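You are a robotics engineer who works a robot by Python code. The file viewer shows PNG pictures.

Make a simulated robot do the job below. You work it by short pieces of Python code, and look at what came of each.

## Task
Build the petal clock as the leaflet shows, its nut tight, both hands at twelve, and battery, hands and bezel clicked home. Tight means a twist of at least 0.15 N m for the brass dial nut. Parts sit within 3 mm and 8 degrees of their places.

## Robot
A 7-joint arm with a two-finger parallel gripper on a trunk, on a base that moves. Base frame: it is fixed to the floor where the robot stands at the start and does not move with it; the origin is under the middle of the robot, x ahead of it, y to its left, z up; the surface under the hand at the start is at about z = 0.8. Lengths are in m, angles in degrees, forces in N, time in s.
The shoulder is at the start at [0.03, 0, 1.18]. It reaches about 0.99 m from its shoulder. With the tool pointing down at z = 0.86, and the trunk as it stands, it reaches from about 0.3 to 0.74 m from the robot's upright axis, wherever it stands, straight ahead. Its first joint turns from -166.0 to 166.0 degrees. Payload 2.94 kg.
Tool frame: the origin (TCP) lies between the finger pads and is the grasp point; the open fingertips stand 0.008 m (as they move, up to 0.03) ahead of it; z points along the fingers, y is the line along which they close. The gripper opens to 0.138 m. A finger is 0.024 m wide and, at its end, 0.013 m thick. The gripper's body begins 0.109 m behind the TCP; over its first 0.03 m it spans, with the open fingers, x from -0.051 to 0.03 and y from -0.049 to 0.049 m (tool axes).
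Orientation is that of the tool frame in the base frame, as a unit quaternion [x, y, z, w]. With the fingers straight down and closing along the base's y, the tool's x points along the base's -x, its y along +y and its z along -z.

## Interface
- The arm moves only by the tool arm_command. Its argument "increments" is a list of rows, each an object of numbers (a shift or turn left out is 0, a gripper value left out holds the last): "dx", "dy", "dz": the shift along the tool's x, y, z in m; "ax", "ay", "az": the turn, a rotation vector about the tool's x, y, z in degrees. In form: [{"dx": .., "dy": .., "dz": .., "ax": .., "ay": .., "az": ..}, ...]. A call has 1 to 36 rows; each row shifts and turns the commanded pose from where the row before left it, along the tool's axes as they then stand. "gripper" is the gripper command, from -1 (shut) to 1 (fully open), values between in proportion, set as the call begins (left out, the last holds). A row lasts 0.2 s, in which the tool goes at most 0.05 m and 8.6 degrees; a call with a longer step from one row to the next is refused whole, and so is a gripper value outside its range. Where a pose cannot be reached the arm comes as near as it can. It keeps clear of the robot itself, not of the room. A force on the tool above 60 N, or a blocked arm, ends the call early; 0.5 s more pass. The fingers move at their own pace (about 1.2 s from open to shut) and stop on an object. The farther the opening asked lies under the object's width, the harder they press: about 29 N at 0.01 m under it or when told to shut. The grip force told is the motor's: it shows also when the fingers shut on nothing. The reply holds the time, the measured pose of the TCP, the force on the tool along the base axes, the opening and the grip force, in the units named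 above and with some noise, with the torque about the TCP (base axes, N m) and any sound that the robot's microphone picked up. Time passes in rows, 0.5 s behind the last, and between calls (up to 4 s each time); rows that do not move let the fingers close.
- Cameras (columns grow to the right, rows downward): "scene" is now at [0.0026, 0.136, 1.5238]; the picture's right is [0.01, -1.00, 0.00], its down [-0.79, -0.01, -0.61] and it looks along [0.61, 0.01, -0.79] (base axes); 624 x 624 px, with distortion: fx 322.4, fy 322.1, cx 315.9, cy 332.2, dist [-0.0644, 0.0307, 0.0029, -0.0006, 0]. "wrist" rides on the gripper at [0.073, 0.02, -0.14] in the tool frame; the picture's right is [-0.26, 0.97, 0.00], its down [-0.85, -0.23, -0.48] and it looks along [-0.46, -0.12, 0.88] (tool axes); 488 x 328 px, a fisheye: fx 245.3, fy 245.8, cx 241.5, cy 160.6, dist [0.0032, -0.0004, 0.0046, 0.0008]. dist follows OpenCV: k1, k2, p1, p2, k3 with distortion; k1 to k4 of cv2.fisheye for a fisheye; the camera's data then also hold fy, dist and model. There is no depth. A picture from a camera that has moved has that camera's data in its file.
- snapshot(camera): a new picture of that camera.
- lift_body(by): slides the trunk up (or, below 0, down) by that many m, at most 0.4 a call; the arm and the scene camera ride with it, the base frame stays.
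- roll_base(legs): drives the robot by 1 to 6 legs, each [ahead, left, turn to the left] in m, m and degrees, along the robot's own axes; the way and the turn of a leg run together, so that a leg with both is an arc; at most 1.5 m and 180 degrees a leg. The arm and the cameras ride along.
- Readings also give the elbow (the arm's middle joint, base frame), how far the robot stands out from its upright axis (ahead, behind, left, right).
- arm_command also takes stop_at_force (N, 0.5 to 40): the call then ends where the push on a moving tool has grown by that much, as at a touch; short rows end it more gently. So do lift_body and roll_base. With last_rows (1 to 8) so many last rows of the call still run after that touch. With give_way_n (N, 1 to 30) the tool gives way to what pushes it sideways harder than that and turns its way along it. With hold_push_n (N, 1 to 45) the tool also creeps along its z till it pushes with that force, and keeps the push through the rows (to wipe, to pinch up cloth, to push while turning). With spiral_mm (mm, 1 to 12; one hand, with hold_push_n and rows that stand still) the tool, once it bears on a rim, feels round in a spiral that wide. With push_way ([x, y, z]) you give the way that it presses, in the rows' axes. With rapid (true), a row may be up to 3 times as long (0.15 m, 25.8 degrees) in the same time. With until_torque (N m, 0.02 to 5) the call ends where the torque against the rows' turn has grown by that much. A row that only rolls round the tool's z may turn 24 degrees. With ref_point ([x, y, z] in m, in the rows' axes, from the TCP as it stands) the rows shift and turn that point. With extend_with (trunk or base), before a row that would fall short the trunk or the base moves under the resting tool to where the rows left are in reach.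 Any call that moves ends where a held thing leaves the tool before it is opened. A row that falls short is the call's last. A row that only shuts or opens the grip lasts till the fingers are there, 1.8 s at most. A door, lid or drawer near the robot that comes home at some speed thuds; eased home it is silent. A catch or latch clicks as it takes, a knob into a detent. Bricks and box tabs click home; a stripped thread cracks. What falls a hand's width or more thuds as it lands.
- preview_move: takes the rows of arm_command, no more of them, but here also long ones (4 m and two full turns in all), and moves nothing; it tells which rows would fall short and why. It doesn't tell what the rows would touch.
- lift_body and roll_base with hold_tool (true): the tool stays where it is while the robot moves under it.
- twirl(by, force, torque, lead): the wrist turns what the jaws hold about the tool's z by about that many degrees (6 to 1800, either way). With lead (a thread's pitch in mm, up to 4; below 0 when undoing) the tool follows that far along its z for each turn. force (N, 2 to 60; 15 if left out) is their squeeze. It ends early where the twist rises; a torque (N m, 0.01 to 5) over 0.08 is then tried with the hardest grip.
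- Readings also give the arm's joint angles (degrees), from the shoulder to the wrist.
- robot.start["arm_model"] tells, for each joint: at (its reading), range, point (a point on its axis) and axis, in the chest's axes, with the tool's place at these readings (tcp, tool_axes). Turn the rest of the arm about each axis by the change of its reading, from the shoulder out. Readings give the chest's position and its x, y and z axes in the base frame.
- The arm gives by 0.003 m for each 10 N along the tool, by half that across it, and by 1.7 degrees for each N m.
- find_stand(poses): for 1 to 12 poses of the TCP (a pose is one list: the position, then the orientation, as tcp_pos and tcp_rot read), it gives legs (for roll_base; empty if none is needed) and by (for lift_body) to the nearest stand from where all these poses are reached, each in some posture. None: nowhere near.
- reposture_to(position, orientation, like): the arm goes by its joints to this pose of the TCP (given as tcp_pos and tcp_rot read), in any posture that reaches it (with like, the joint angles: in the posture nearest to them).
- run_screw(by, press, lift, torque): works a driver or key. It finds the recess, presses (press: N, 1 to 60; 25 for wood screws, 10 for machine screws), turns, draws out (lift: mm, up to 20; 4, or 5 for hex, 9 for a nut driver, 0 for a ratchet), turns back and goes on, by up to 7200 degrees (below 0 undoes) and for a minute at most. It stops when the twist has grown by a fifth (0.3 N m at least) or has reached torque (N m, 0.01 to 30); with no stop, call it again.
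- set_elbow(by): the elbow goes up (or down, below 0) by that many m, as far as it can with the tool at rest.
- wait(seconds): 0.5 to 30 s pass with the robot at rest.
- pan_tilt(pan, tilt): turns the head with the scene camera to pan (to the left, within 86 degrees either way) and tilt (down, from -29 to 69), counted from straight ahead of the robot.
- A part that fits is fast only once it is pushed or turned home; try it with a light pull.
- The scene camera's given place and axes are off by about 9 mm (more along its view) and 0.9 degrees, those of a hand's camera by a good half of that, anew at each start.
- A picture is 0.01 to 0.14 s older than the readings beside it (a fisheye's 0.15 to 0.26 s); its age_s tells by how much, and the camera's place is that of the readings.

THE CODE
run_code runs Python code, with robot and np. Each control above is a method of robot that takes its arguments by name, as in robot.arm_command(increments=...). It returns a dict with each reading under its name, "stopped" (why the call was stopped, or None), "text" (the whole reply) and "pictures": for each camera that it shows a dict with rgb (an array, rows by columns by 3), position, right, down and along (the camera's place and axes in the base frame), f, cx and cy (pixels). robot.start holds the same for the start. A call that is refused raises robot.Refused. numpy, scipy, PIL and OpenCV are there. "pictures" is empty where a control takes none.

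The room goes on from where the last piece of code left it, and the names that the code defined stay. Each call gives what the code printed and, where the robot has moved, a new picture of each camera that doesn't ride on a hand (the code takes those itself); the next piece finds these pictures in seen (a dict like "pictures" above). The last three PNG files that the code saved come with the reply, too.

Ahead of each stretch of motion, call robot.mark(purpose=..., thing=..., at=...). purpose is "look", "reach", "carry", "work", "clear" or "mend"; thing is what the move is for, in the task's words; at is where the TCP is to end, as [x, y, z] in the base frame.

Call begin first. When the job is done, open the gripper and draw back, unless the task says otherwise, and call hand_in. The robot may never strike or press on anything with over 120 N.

Request:
begin()

```text
The code runs in /workdir/runs/start0.
t: 0.0
tcp_pos: [0.4157, 0.1043, 1.0938]
tcp_rot: [0.0, 1.0, 0.0, 0.0]
ft_force: [-0.4, 0.0, 0.1]
torque: [-0.01, 0.02, 0.0]
opening: 0.1383
gripper_force: 0.0
joint angles: [-15.6, 8.9, -0.5, 114.5, 0.1, 56.6, 15.1]
elbow: [0.1152, 0.0225, 1.5302]
trunk travel left (down, up): [-0.4, 0.054]
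robot x, y, heading: [-0.0, 0.0004, -0.0]
stands out: [0.468, 0.283, 0.283, 0.283]
chest position: [0.0003, 0.0007, 1.1798]
chest axes: [[1.0, 0.0, 0.0], [0.0, 1.0, 0.0], [0.0, 0.0, 1.0]]
head pan, tilt: [0.7, 52.3]
at 0 s; pictures: scene
```

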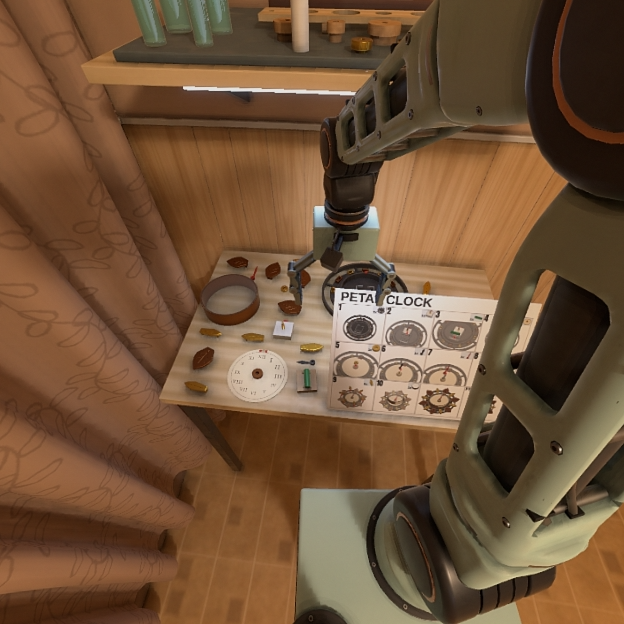

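```python
from PIL import Image
import cv2, json
print({k:v for k,v in robot.start.items() if k not in ('pictures','text')})
s=robot.snapshot(camera='scene'); w=robot.snapshot(camera='wrist')
print(s.keys())
ps=s['pictures']['scene']; pw=w['pictures']['wrist']
print({k:v for k,v in ps.items() if k!='rgb'}); print({k:v for k,v in pw.items() if k!='rgb'})
def crop(rgb,x0,y0,x1,y1,sc,name):
    im=Image.fromarray(rgb).crop((x0,y0,x1,y1)).resize((int((x1-x0)*sc),int((y1-y0)*sc)),Image.LANCZOS); im.save(name)
crop(ps['rgb'],150,230,360,430,5,'a.png')
crop(ps['rgb'],310,240,560,440,5,'b.png')
crop(pw['rgb'],0,0,488,328,2.5,'c.png')
```

```text
{'stopped': None, 't': 0.0, 'tcp_pos': [0.4157, 0.1043, 1.0938], 'tcp_rot': [0.0, 1.0, 0.0, 0.0], 'ft_force': [-0.4, 0.0, 0.1], 'torque': [-0.01, 0.02, 0.0], 'opening': 0.1383, 'gripper_force': 0.0, 'joint angles': [-15.6, 8.9, -0.5, 114.5, 0.1, 56.6, 15.1], 'elbow': [0.1152, 0.0225, 1.5302], 'trunk travel left (down, up)': [-0.4, 0.054], 'robot x, y, heading': [-0.0, 0.0004, -0.0], 'stands out': [0.468, 0.283, 0.283, 0.283], 'chest position': [0.0003, 0.0007, 1.1798], 'chest axes': [[1.0, 0.0, 0.0], [0.0, 1.0, 0.0], [0.0, 0.0, 1.0]], 'head pan, tilt': [0.7, 52.3], 'arm_model': {'at': [-15.64, 8.89, -0.51, 114.49, 0.1, 56.62, 15.08], 'range': [[-164.0, 164.0], [-84.0, 118.0], [-147.0, 147.0], [2.0, 147.0], [-164.0, 164.0], [-115.0, 115.0], [-172.0, 172.0]], 'point': [[0.03, 0.0, -0.14], [0.03, 0.0, 0.0], [0.0461, 0.0045, 0.1067], [0.1162, 0.0238, 0.3504], [0.2247, 0.0531, 0.3173], [0.4166, 0.1048, 0.1864], [0.4166, 0.1048, 0.1164]], 'axis': [[0.0, 0.0, -1.0], [-0.2696, 0.963, 0.0], [0.1489, 0.0417, 0.988], [-0.2611, 0.9653, -0.0014], [0.8062, 0.2173, -0.5502], [-0.2602, 0.9655, 0.0001], [-0.0001, 0.0001, -1.0]], 'slides': [False, False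, False, False, False, False, False], 'tcp': [0.4165, 0.1049, -0.0856], 'tool_axes': [[-1.0, 0.0, 0.0001], [0.0, 1.0, 0.0001], [-0.0001, 0.0001, -1.0]]}}
dict_keys(['stopped', 'text', 'taken', 'pictures'])
{'position': array([0.0026, 0.136 , 1.5238]), 'right': array([ 0.012 , -0.9999,  0.    ]), 'down': array([-0.7909, -0.0095, -0.6119]), 'along': array([ 0.6119,  0.0074, -0.7909]), 'f': 322.4, 'cx': 315.9, 'cy': 332.2, 'fy': 322.1, 'dist': array([-0.0644,  0.0307,  0.0029, -0.0006,  0.    ]), 'model': 'radial', 'age_s': 0.048}
{'position': array([0.344 , 0.1247, 1.2337]), 'right': array([2.632e-01, 9.648e-01, 4.000e-04]), 'down': array([ 0.8482, -0.2316,  0.4764]), 'along': array([ 0.4597, -0.125 , -0.8793]), 'f': 245.3, 'cx': 241.5, 'cy': 160.6, 'fy': 245.8, 'dist': array([ 0.0032, -0.0004,  0.0046,  0.0008]), 'model': 'fisheye', 'age_s': 0.214}
at 0 s; pictures: a.png, b.png, c.png
```

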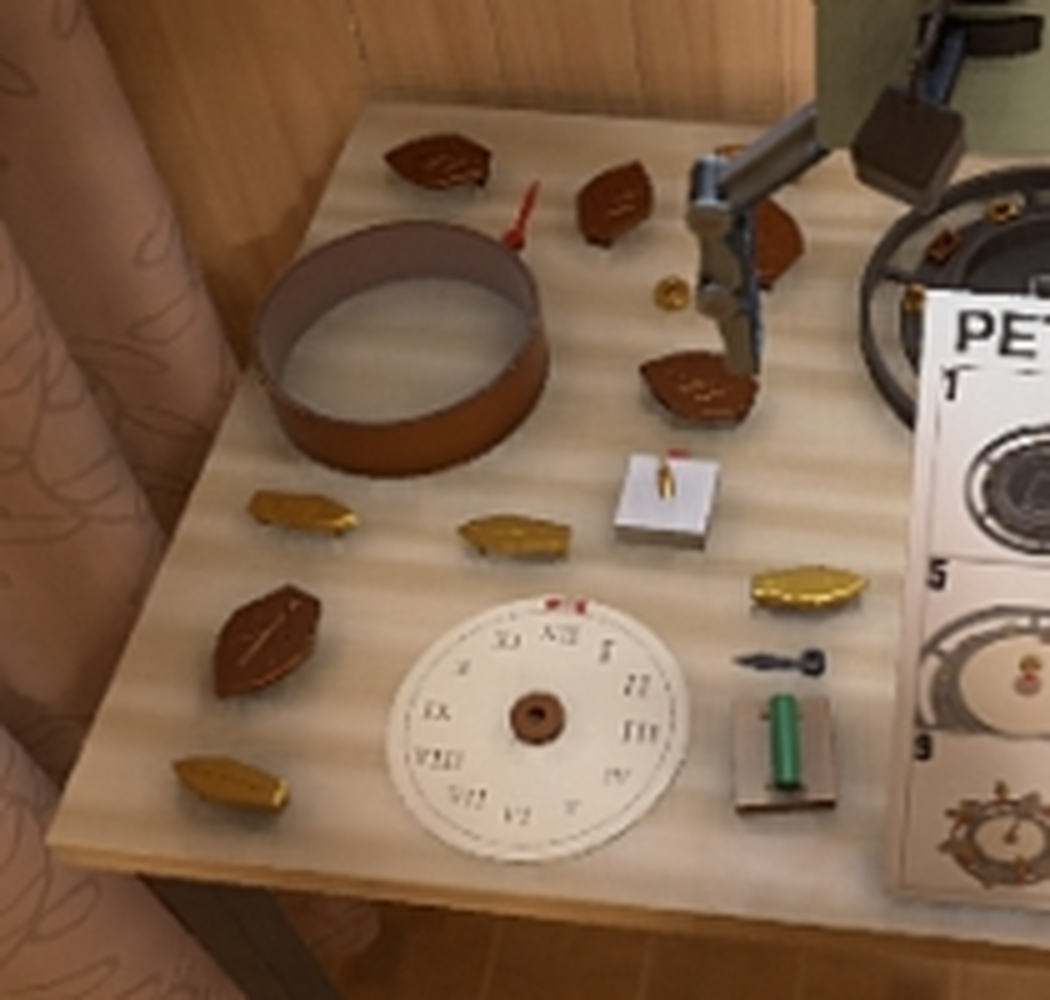

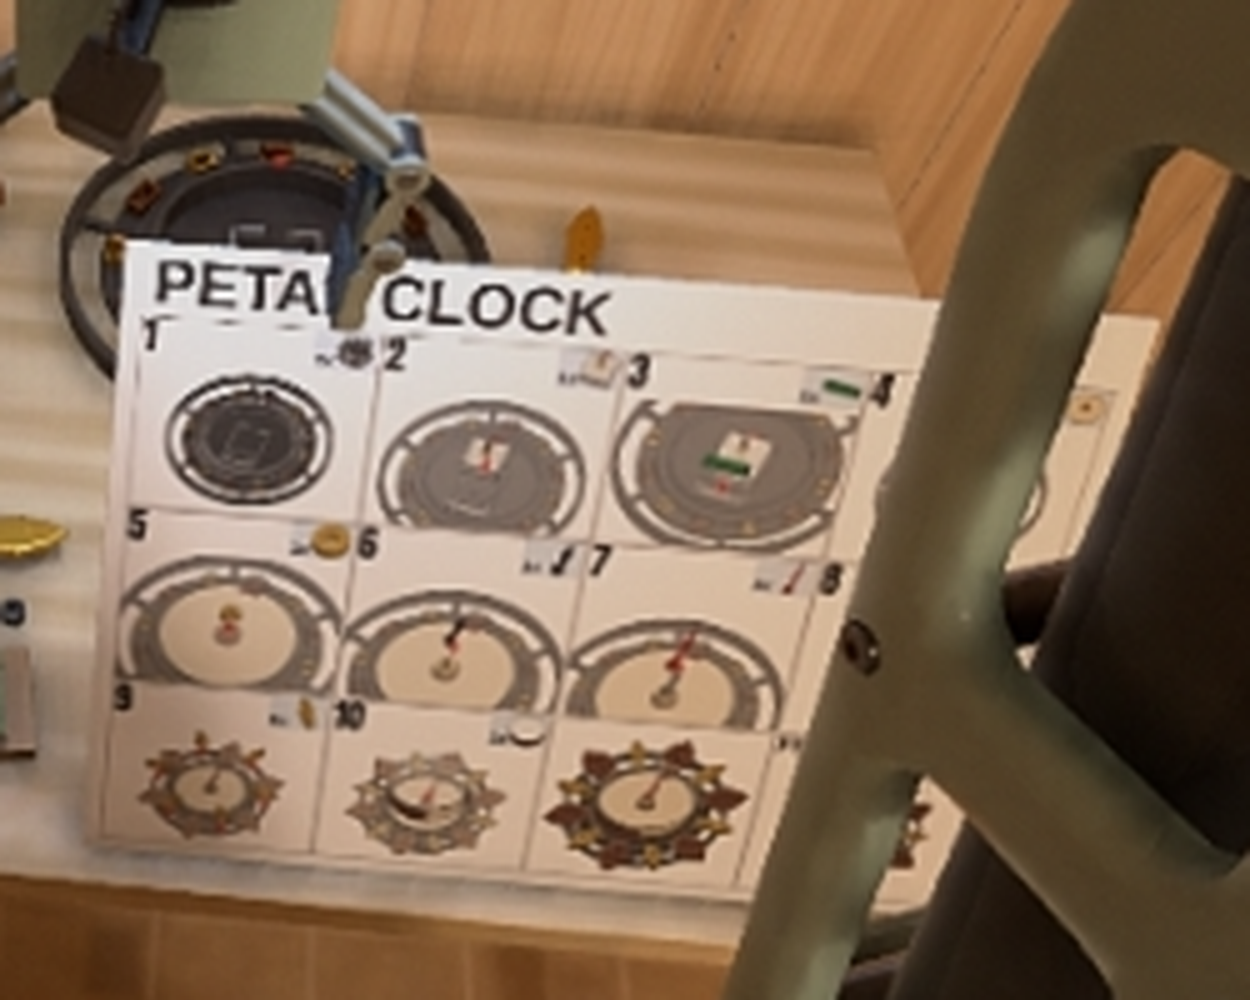

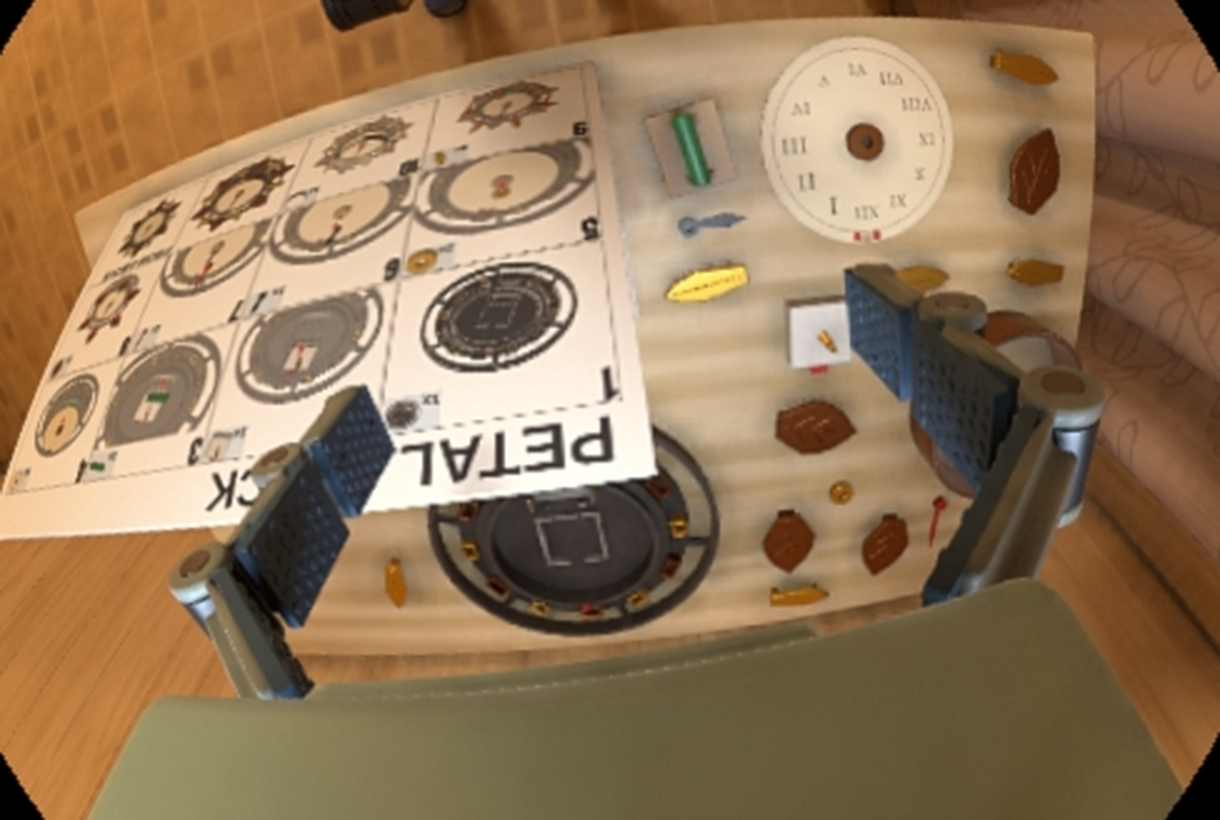

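```python
from scipy.spatial.transform import Rotation as Rot
def snap(cam,n=1):
    acc=None
    for i in range(n):
        p=robot.snapshot(camera=cam)['pictures'][cam]
        acc=p['rgb'].astype(float) if acc is None else acc+p['rgb']
    p=dict(p); p['rgb']=(acc/n).round().astype(np.uint8); p['rgbf']=acc/n
    return p
def K(p): return np.array([[p['f'],0,p['cx']],[0,p['fy'],p['cy']],[0,0,1.]])
def Rc(p): return np.array([p['right'],p['down'],p['along']]).T
def ray(p,uv):
    uv=np.array(uv,float).reshape(-1,1,2)
    if p['model']=='fisheye': n=cv2.fisheye.undistortPoints(uv,K(p),np.array(p['dist']))
    else: n=cv2.undistortPointsIter(uv,K(p),np.array(p['dist']),None,None,(3,50,1e-9))
    n=n.reshape(-1,2); d=np.c_[n,np.ones(len(n))]@Rc(p).T
    return d/np.linalg.norm(d,axis=1)[:,None]
def proj(p,X):
    X=np.array(X,float).reshape(-1,3); c=(X-p['position'])@Rc(p)
    if p['model']=='fisheye':
        r=np.hypot(c[:,0],c[:,1]); th=np.arctan2(r,c[:,2]); k=p['dist']
        td=th*(1+k[0]*th**2+k[1]*th**4+k[2]*th**6+k[3]*th**8); s=td/np.maximum(r,1e-12)
        return np.c_[p['f']*c[:,0]*s+p['cx'],p['fy']*c[:,1]*s+p['cy']]
    x=c[:,0]/c[:,2]; y=c[:,1]/c[:,2]; r2=x*x+y*y; k1,k2,p1,p2,k3=p['dist']
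    s=1+k1*r2+k2*r2*r2+k3*r2**3
    return np.c_[p['f']*(x*s+2*p1*x*y+p2*(r2+2*x*x))+p['cx'],p['fy']*(y*s+p1*(r2+2*y*y)+2*p2*x*y)+p['cy']]
def onz(p,uv,z):
    d=ray(p,uv); t=(z-p['position'][2])/d[:,2]; return p['position']+d*t[:,None]
def tri(obs):
    A=np.zeros((3,3)); b=np.zeros(3)
    for p,uv in obs:
        d=ray(p,uv)[0]; M=np.eye(3)-np.outer(d,d); A+=M; b+=M@p['position']
    X=np.linalg.solve(A,b)
    return X,[np.round(proj(p,X)[0]-uv,1) for p,uv in obs]
np.set_printoptions(precision=4,suppress=True)
S0=snap('scene',12); W0=snap('wrist',12)
def sc(x,y): return (150+x/5-0.5,230+y/5-0.5)
def sb(x,y): return (310+x/5-0.5,240+y/5-0.5)
def wc(x,y): return (x/2.5-.5,y/2.5-.5)
for n,a,b in [('dial hub',sc(537,714),wc(866,141)),('nut',sc(672,292),wc(841,492)),('leaf TL',sb(126,241),wc(657,473)),('leaf BL',sb(87,845),wc(594,62)),('leaf TR',sb(1160,319),wc(0,537)),('table NL',sc(50,845),wc(1093,33)),('red',sb(278,158),wc(591,609)),('mv tab',sc(679,454),wc(819,369)),('hand',sc(812,661),wc(687,227))]:
    print(n,tri([(S0,a),(W0,b)]))
crop(S0['rgb'],320,280,550,430,6,'a.png')
crop(W0['rgb'],0,10,280,230,5,'b.png')
```

```text
dial hub (array([0.4062, 0.286 , 0.8395]), [array([-0.1, -0.1]), array([-0.2, -0.1])])
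nut (array([0.663 , 0.233 , 0.8706]), [array([0.9, 1.2]), array([1.7, 1.4])])
leaf TL (array([0.4451, 0.1091, 1.0906]), [array([-1.9,  0.2]), array([-4.8,  1.6])])
leaf BL (array([0.3193, 0.1193, 0.8263]), [array([-2.2, -0.2]), array([-3.1,  0.7])])
leaf TR (array([ 0.4383, -0.3131,  1.0528]), [array([-1.4,  3.7]), array([-0.9,  4.6])])
table NL (array([0.3431, 0.5195, 0.819 ]), [array([-0.5, -0.6]), array([-0.8, -0.5])])
red (array([ 0.761 , -0.0045,  0.8462]), [array([-1.2,  2.2]), array([-0.9,  3. ])])
mv tab (array([0.5512, 0.2233, 0.8643]), [array([0.3, 0.2]), array([0.6, 0.2])])
hand (array([0.4384, 0.1528, 0.84  ]), [array([-0.6, -0.1]), array([-0.9,  0.1])])
at 0 s; pictures: a.png, b.png
```

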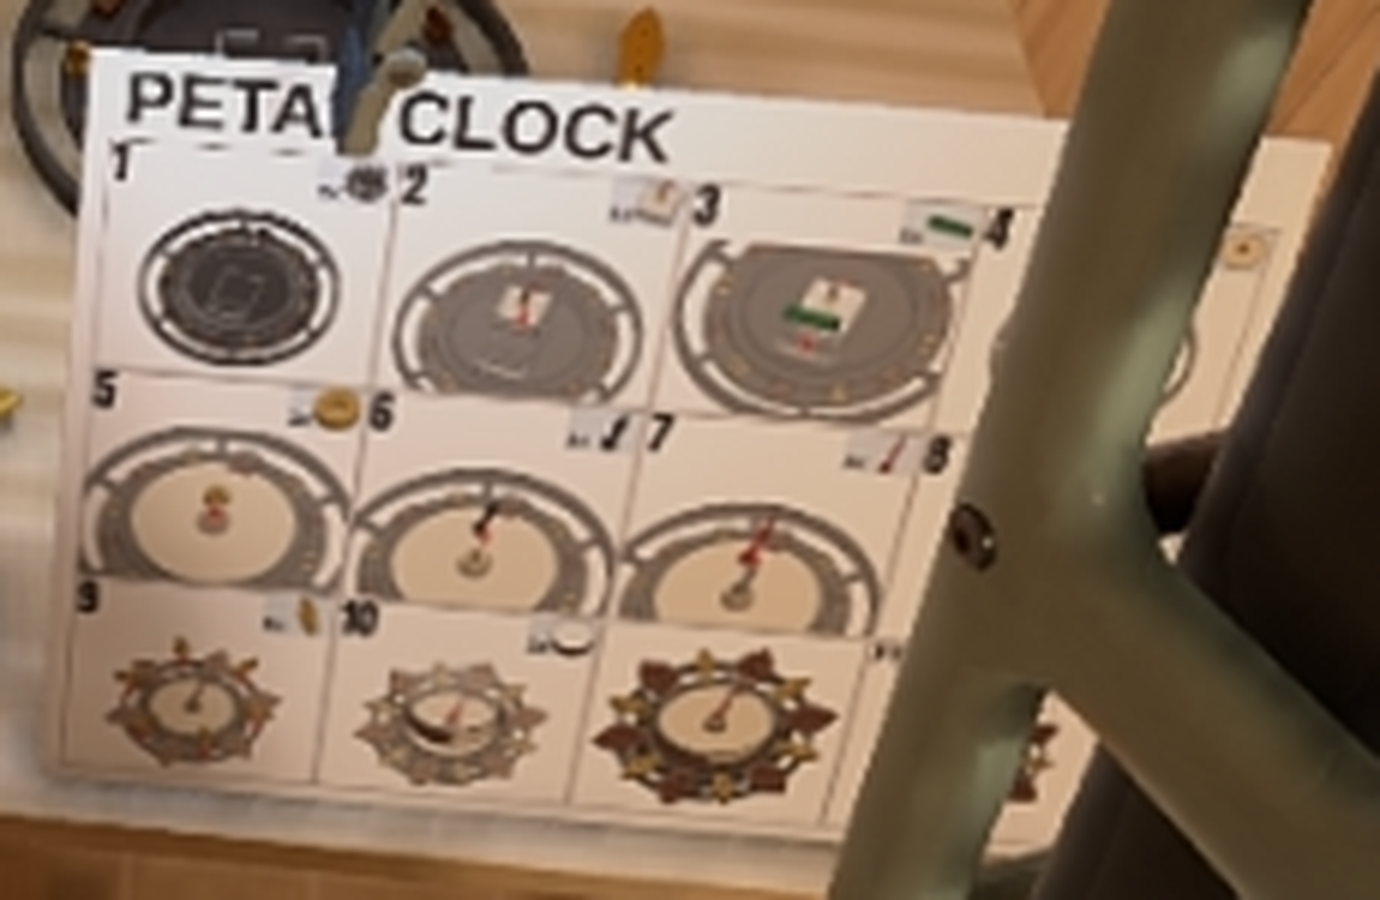

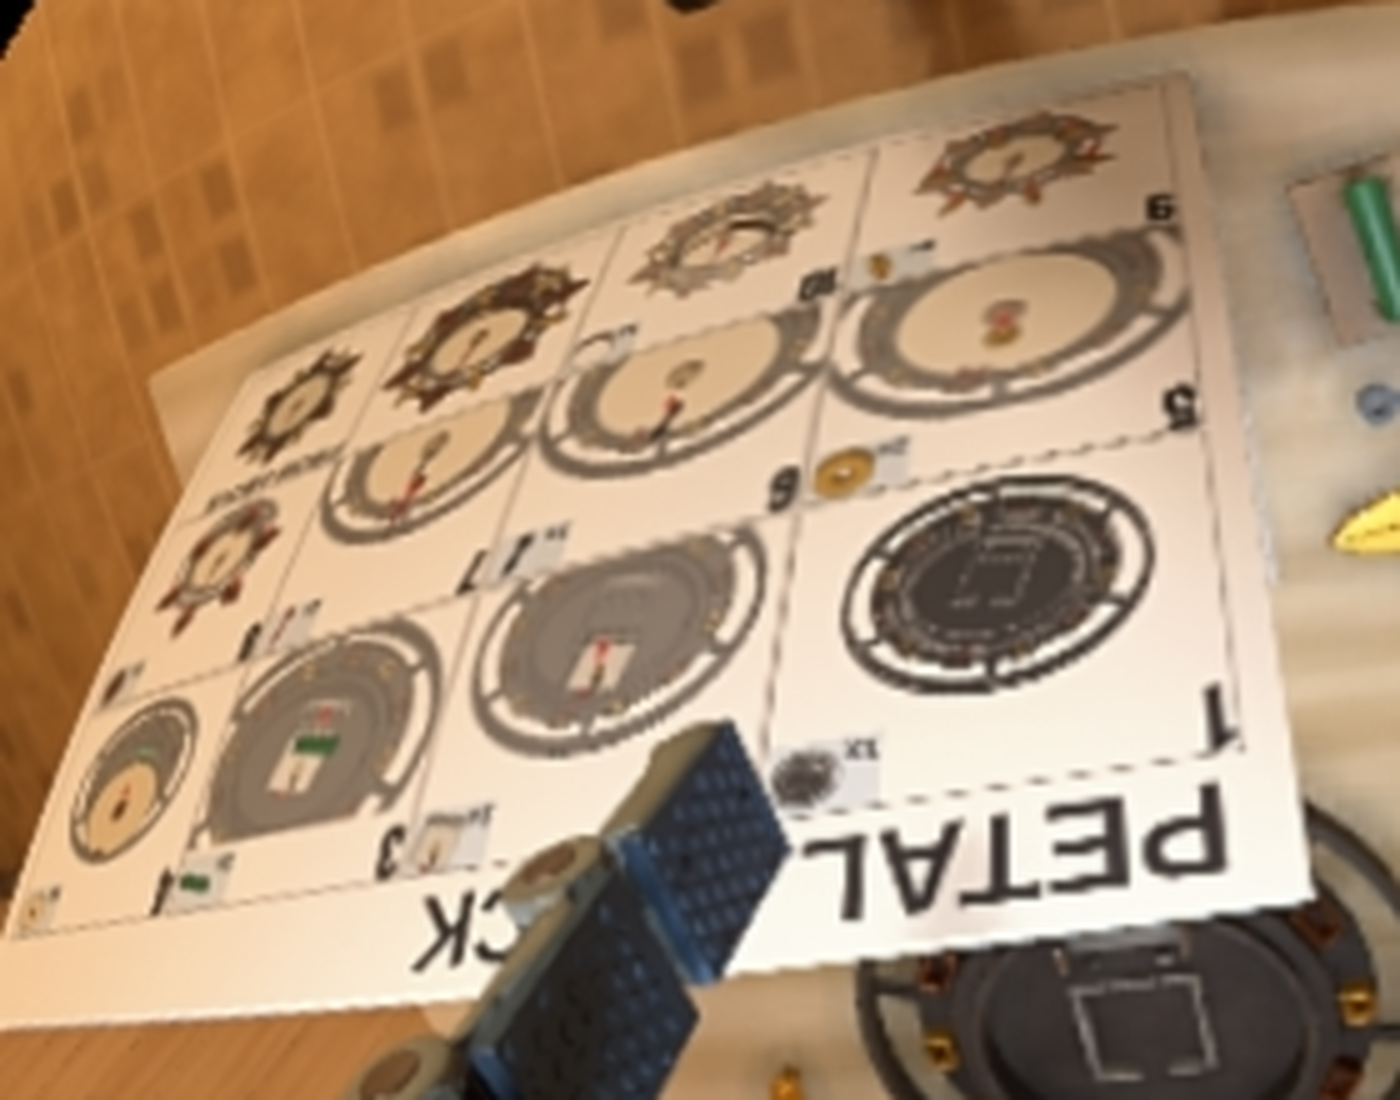

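```python
def plane_view(p,O,U,V,w,h,res,interp=cv2.INTER_CUBIC):
    xs=np.arange(0,w,res); ys=np.arange(0,h,res); gx,gy=np.meshgrid(xs,ys)
    X=np.array(O)+gx[...,None]*np.array(U)+gy[...,None]*np.array(V)
    uv=proj(p,X.reshape(-1,3)).reshape(gx.shape+(2,)).astype(np.float32)
    return np.clip(cv2.remap(p['rgbf'].astype(np.float32),uv[...,0],uv[...,1],interp),0,255).astype(np.uint8)
def sharpen(im,s=3,a=1.0):
    f=im.astype(np.float32); return np.clip(f+a*(f-cv2.GaussianBlur(f,(0,0),s)),0,255).astype(np.uint8)
TL=np.array([0.4451,0.112,1.085]); BL=np.array([0.3193,0.1193,0.8263]); TR=np.array([0.4383,-0.3131,1.075])
U=(TR-TL)/np.linalg.norm(TR-TL); V=(BL-TL)/np.linalg.norm(BL-TL)
im=plane_view(W0,TL-0.02*U-0.01*V,U,V,0.48,0.32,0.0003); Image.fromarray(sharpen(im,5,1)).save('a.png')
def topview(p,x0,x1,y0,y1,z,res,name=None,grid=0.02,sh=0):
    # picture: up = +x, left = +y
    im=plane_view(p,[x1,y1,z],[0,-1,0],[-1,0,0],y1-y0,x1-x0,res)
    if sh: im=sharpen(im,sh,1)
    im=np.ascontiguousarray(im)
    if grid:
        for x in np.arange(np.ceil(x0/grid)*grid,x1,grid):
            r=int(round((x1-x)/res)); cv2.line(im,(0,r),(12,r),(0,255,255),1); cv2.putText(im,'%.3f'%x,(14,r+4),0,0.4,(0,255,255),1)
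        for y in np.arange(np.ceil(y0/grid)*grid,y1,grid):
            c=int(round((y1-y)/res)); cv2.line(im,(c,0),(c,12),(0,255,255),1); cv2.putText(im,'%.3f'%y,(c-18,24),0,0.4,(0,255,255),1)
    if name: Image.fromarray(im).save(name)
    return im
topview(W0,0.3,0.85,-0.3,0.55,0.83,0.0006,'b.png',0.05);
topview(S0,0.3,0.85,-0.3,0.55,0.83,0.0006,'c.png',0.05);
```

```text
at 0 s; pictures: a.png, b.png, c.png
```

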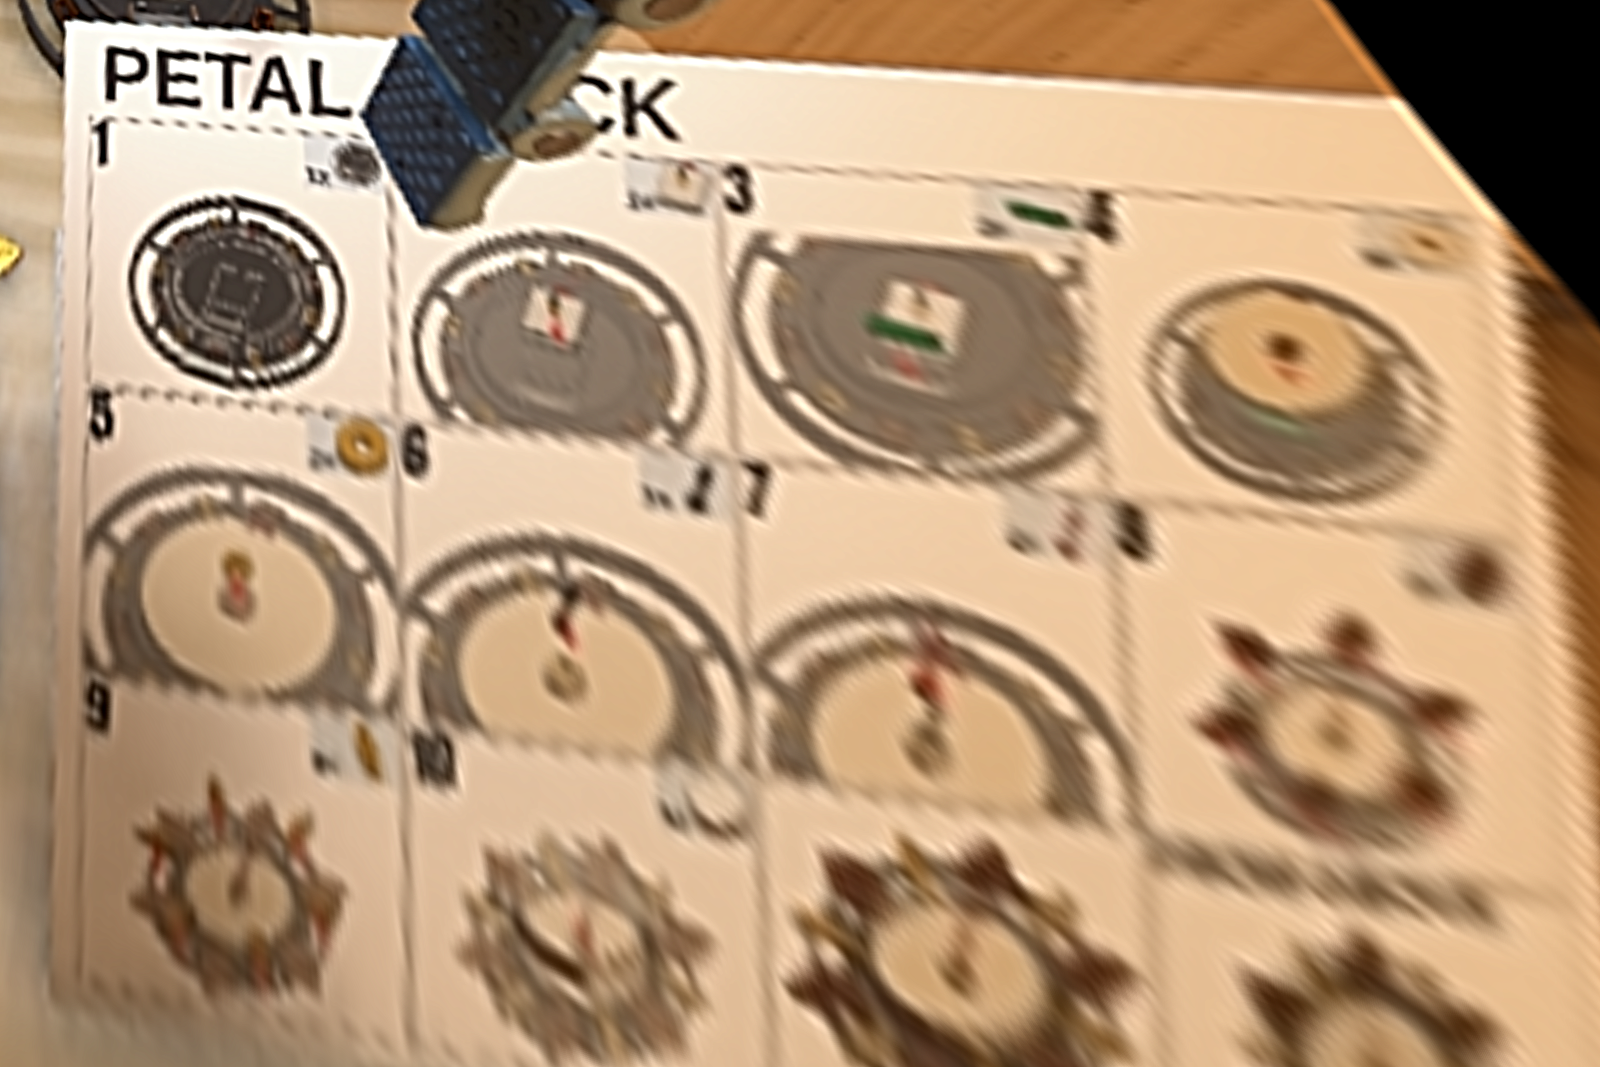

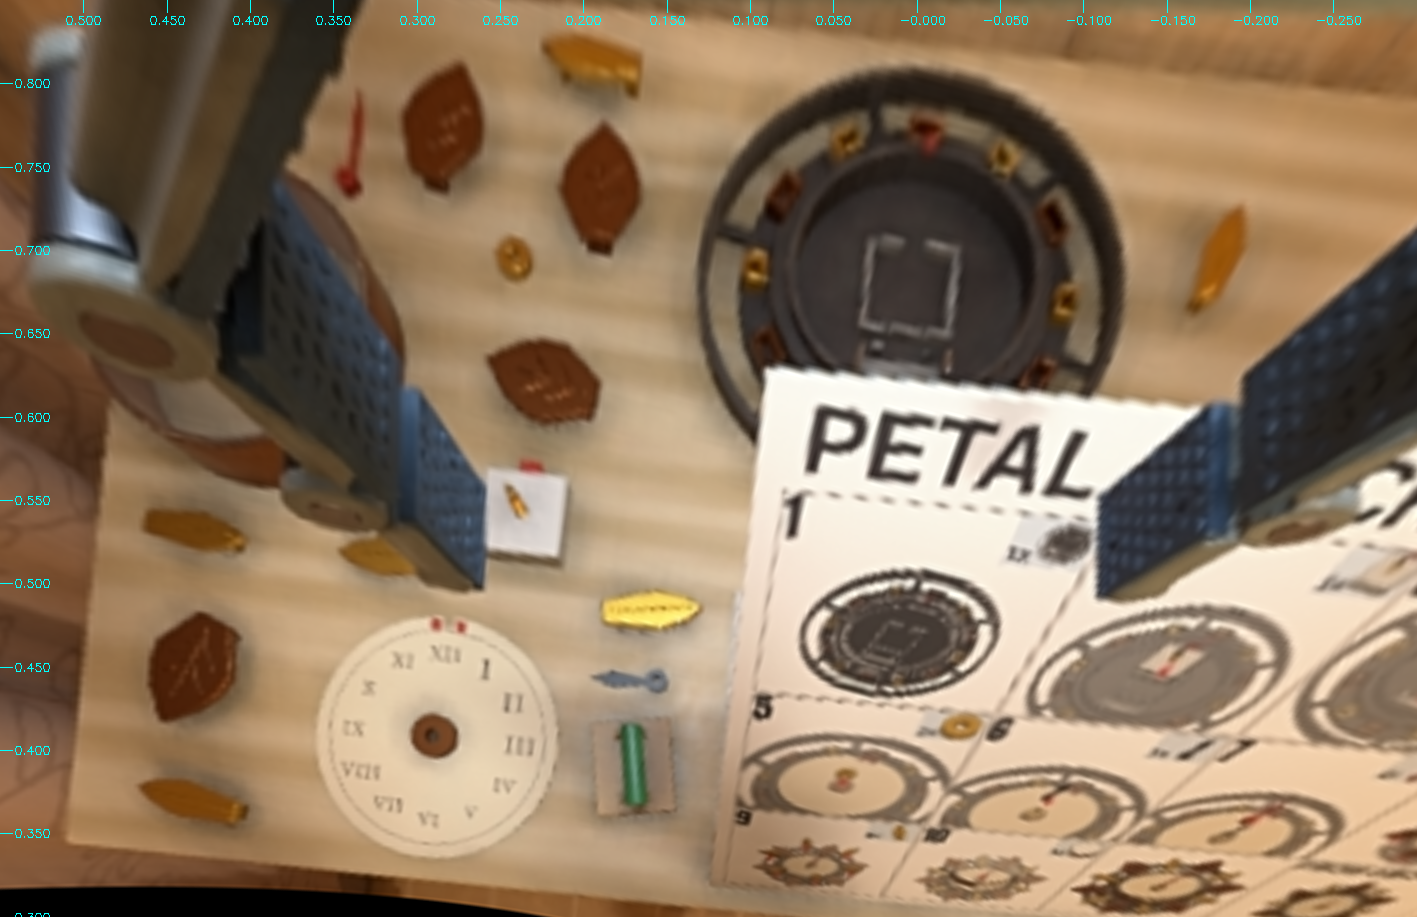

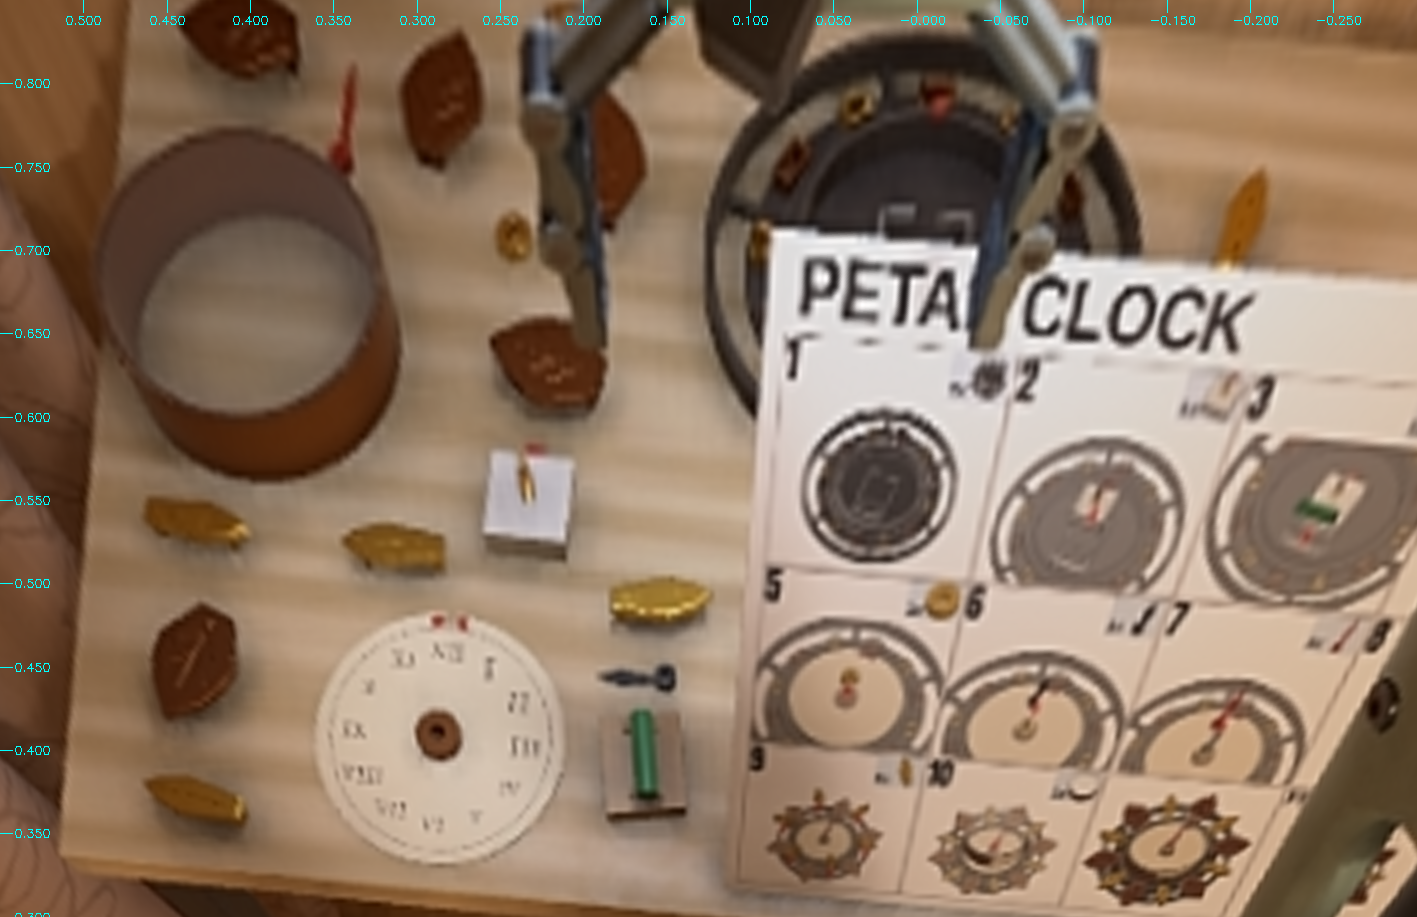

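```python
from scipy.spatial.transform import Slerp
R0=Rot.from_quat([0,1,0,0])
def ori(yaw=0,pitch=0,roll=0):
    # yaw about base z; pitch>0 leans the fingers toward the hand's forward (+x at yaw 0)
    return Rot.from_euler('z',yaw,degrees=True)*Rot.from_euler('y',-pitch,degrees=True)*Rot.from_euler('x',roll,degrees=True)*R0
st=dict(robot.start); LOG=[]
def cur(): return np.array(st['tcp_pos']),Rot.from_quat(st['tcp_rot'])
def upd(r,show=True):
    global st
    st=r; LOG.append({k:v for k,v in r.items() if k!='pictures'})
    if show:
        p,R=cur(); e=(R*R0.inv()).as_euler('ZYX',degrees=True)
        print('t',r['t'],'pos',p,'yaw,pit,roll',np.round(e*[1,-1,1],2),'F',r['ft_force'],'T',r['torque'],'open',r['opening'],'g',r['gripper_force'],'stopped',r['stopped'],{k:v for k,v in r.items() if 'sound' in k or 'heard' in k})
    return r
def rows_from(poses,p,R):
    rows=[]
    for q,Q in poses:
        d=R.inv().apply(q-p); a=(R.inv()*Q).as_rotvec(degrees=True)
        rows.append(dict(dx=float(d[0]),dy=float(d[1]),dz=float(d[2]),ax=float(a[0]),ay=float(a[1]),az=float(a[2]))); p,R=q,Q
    return rows
def plan(wps,v=0.04,w=7.5,blend=0.04,start=None,acc=0.014,vend=0.004):
    # wps: [(pos,Rot or None)], corners rounded, eased ends
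    p,R=start or cur(); P=[p]; Q=[R]
    for q,r in wps: P.append(np.array(q,float)); Q.append(r if r is not None else Q[-1])
    L=[max(np.linalg.norm(P[i+1]-P[i]),np.degrees((Q[i].inv()*Q[i+1]).magnitude())*v/w,1e-6) for i in range(len(P)-1)]
    S=np.r_[0,np.cumsum(L)]; sl=Slerp(S,Rot.concatenate(Q)); P=np.array(P)
    def lin(s): return np.array([np.interp(s,S,P[:,k]) for k in range(3)])
    def at(s):
        for i in range(1,len(P)-1):
            b=min(blend,L[i-1]/2,L[i]/2)
            if abs(s-S[i])<b:
                t=(s-S[i]+b)/(2*b); return (1-t)**2*lin(S[i]-b)+2*t*(1-t)*P[i]+t*t*lin(S[i]+b)
        return lin(s)
    n=1
    while True:
        k=np.arange(n); st_=np.minimum(np.minimum(acc*(k+0.7),vend+acc*0.8*(n-1-k)),v)
        if st_.sum()>=S[-1]: break
        n+=1
    ss=np.minimum(np.cumsum(st_)*S[-1]/st_.sum(),S[-1])
    return [(at(s),sl(s)) for s in ss]
def go(wps,grip=None,v=0.04,w=7.5,blend=0.04,still=0,show=True,acc=0.014,**kw):
    p,R=cur(); rows=rows_from(plan(wps,v,w,blend,acc=acc),p,R)+[dict(dx=0)]*still
    while rows:
        a=dict(increments=rows[:36],**kw); rows=rows[36:]
        if grip is not None: a['gripper']=float(grip)
        r=upd(robot.arm_command(**a),show)
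        if r['stopped']: break
    return r
def prev(wps,**k):
    p,R=cur(); print(robot.preview_move(increments=rows_from(plan(wps,**k),p,R)[:36])['text'])
def G(width): return float(np.clip(2*width/0.138-1,-1,1))
wps=[([0.355,0.06,1.11],ori(0,6)),([0.345,-0.13,1.04],ori(0,20))]
prev(wps)
for uv in [(236,468),(183,408),(300,489),(410,489)]: print(uv,onz(S0,uv,0.0),onz(S0,uv,0.3),onz(S0,uv,0.75))
crop(S0['rgb'],100,380,624,624,2.5,'a.png')
```

```text
every row is in reach
(236, 468) [[0.3972 0.5038 0.    ]] [[0.3195 0.4314 0.3   ]] [[0.203  0.3228 0.75  ]]
(183, 408) [[0.6849 0.8228 0.    ]] [[0.5506 0.6875 0.3   ]] [[0.3491 0.4847 0.75  ]]
(300, 489) [[0.3133 0.2092 0.    ]] [[0.2521 0.1948 0.3   ]] [[0.1604 0.1732 0.75  ]]
(410, 489) [[ 0.3166 -0.2738  0.    ]] [[ 0.2547 -0.1931  0.3   ]] [[ 0.162  -0.0721  0.75  ]]
at 0 s; pictures: scene, a.png
```

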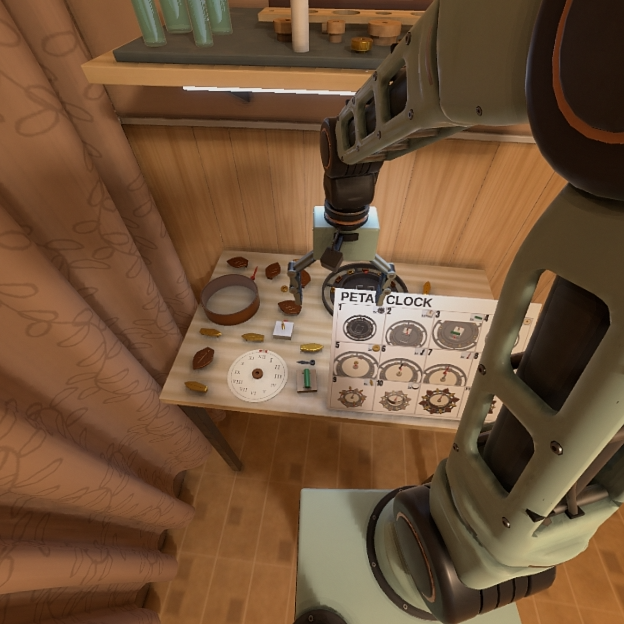

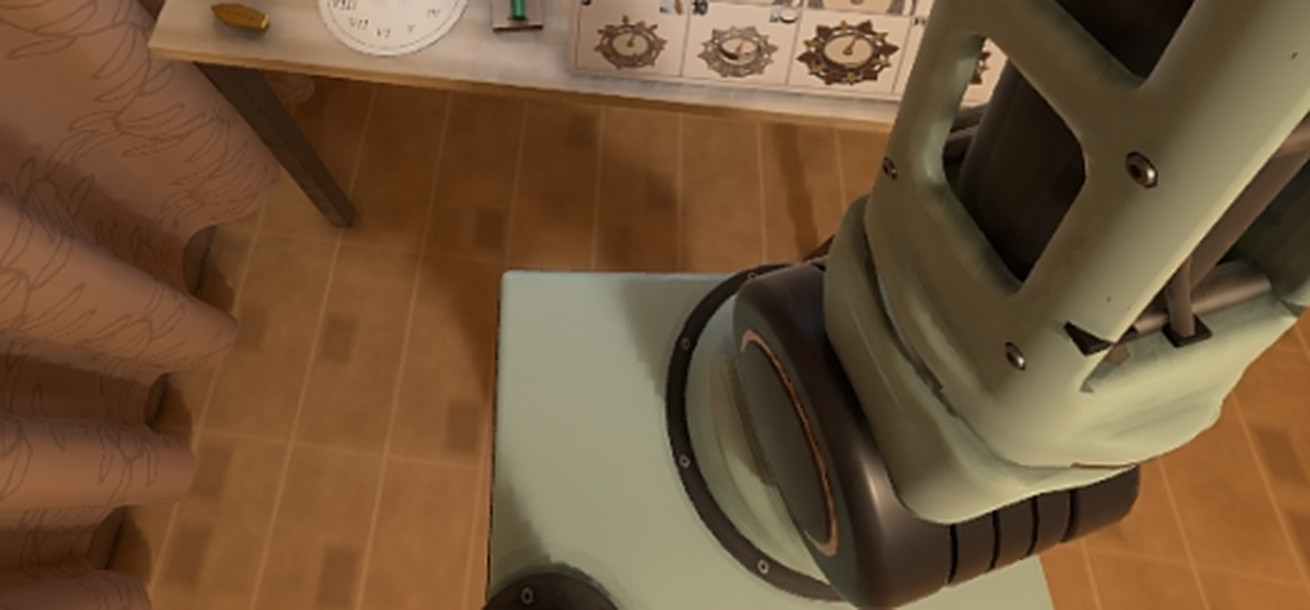

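```python
robot.mark(purpose='look',thing='leaflet',at=[0.345,-0.13,1.04])
r=go(wps); print(r['text'])
W1=snap('wrist',10); S1=snap('scene',6)
crop(W1['rgb'],0,0,488,328,3,'a.png')
im=plane_view(W1,TL-0.02*U-0.01*V,U,V,0.48,0.32,0.0003); Image.fromarray(sharpen(im,4,0.8)).save('b.png')
```

```text
t 4.7 pos [ 0.3447 -0.1294  1.0395] yaw,pit,roll [-0.04 20.04  0.24] F [0.1, -0.7, -0.6] T [0.02, -0.04, -0.02] open 0.1383 g 0.0 stopped None {}
t: 4.7
tcp_pos: [0.3447, -0.1294, 1.0395]
tcp_rot: [0.0, 0.985, 0.002, 0.174]
ft_force: [0.1, -0.7, -0.6]
torque: [0.02, -0.04, -0.02]
opening: 0.1383
gripper_force: 0.0
joint angles: [116.7, 43.4, 104.4, 144.6, -61.1, 42.3, 30.1]
elbow: [-0.0485, -0.2298, 1.4482]
joints allow a turn about the tool's z of: [210.0, -210.0]
trunk travel left (down, up): [-0.4, 0.054]
robot x, y, heading: [-0.0, 0.0004, -0.0]
stands out: [0.359, 0.283, 0.283, 0.304]
chest position: [0.0001, 0.0005, 1.1802]
chest axes: [[1.0, 0.0, 0.0002], [0.0, 1.0, 0.0002], [-0.0002, -0.0002, 1.0]]
head pan, tilt: [0.7, 52.3]
at 5 s; pictures: scene, a.png, b.png
```

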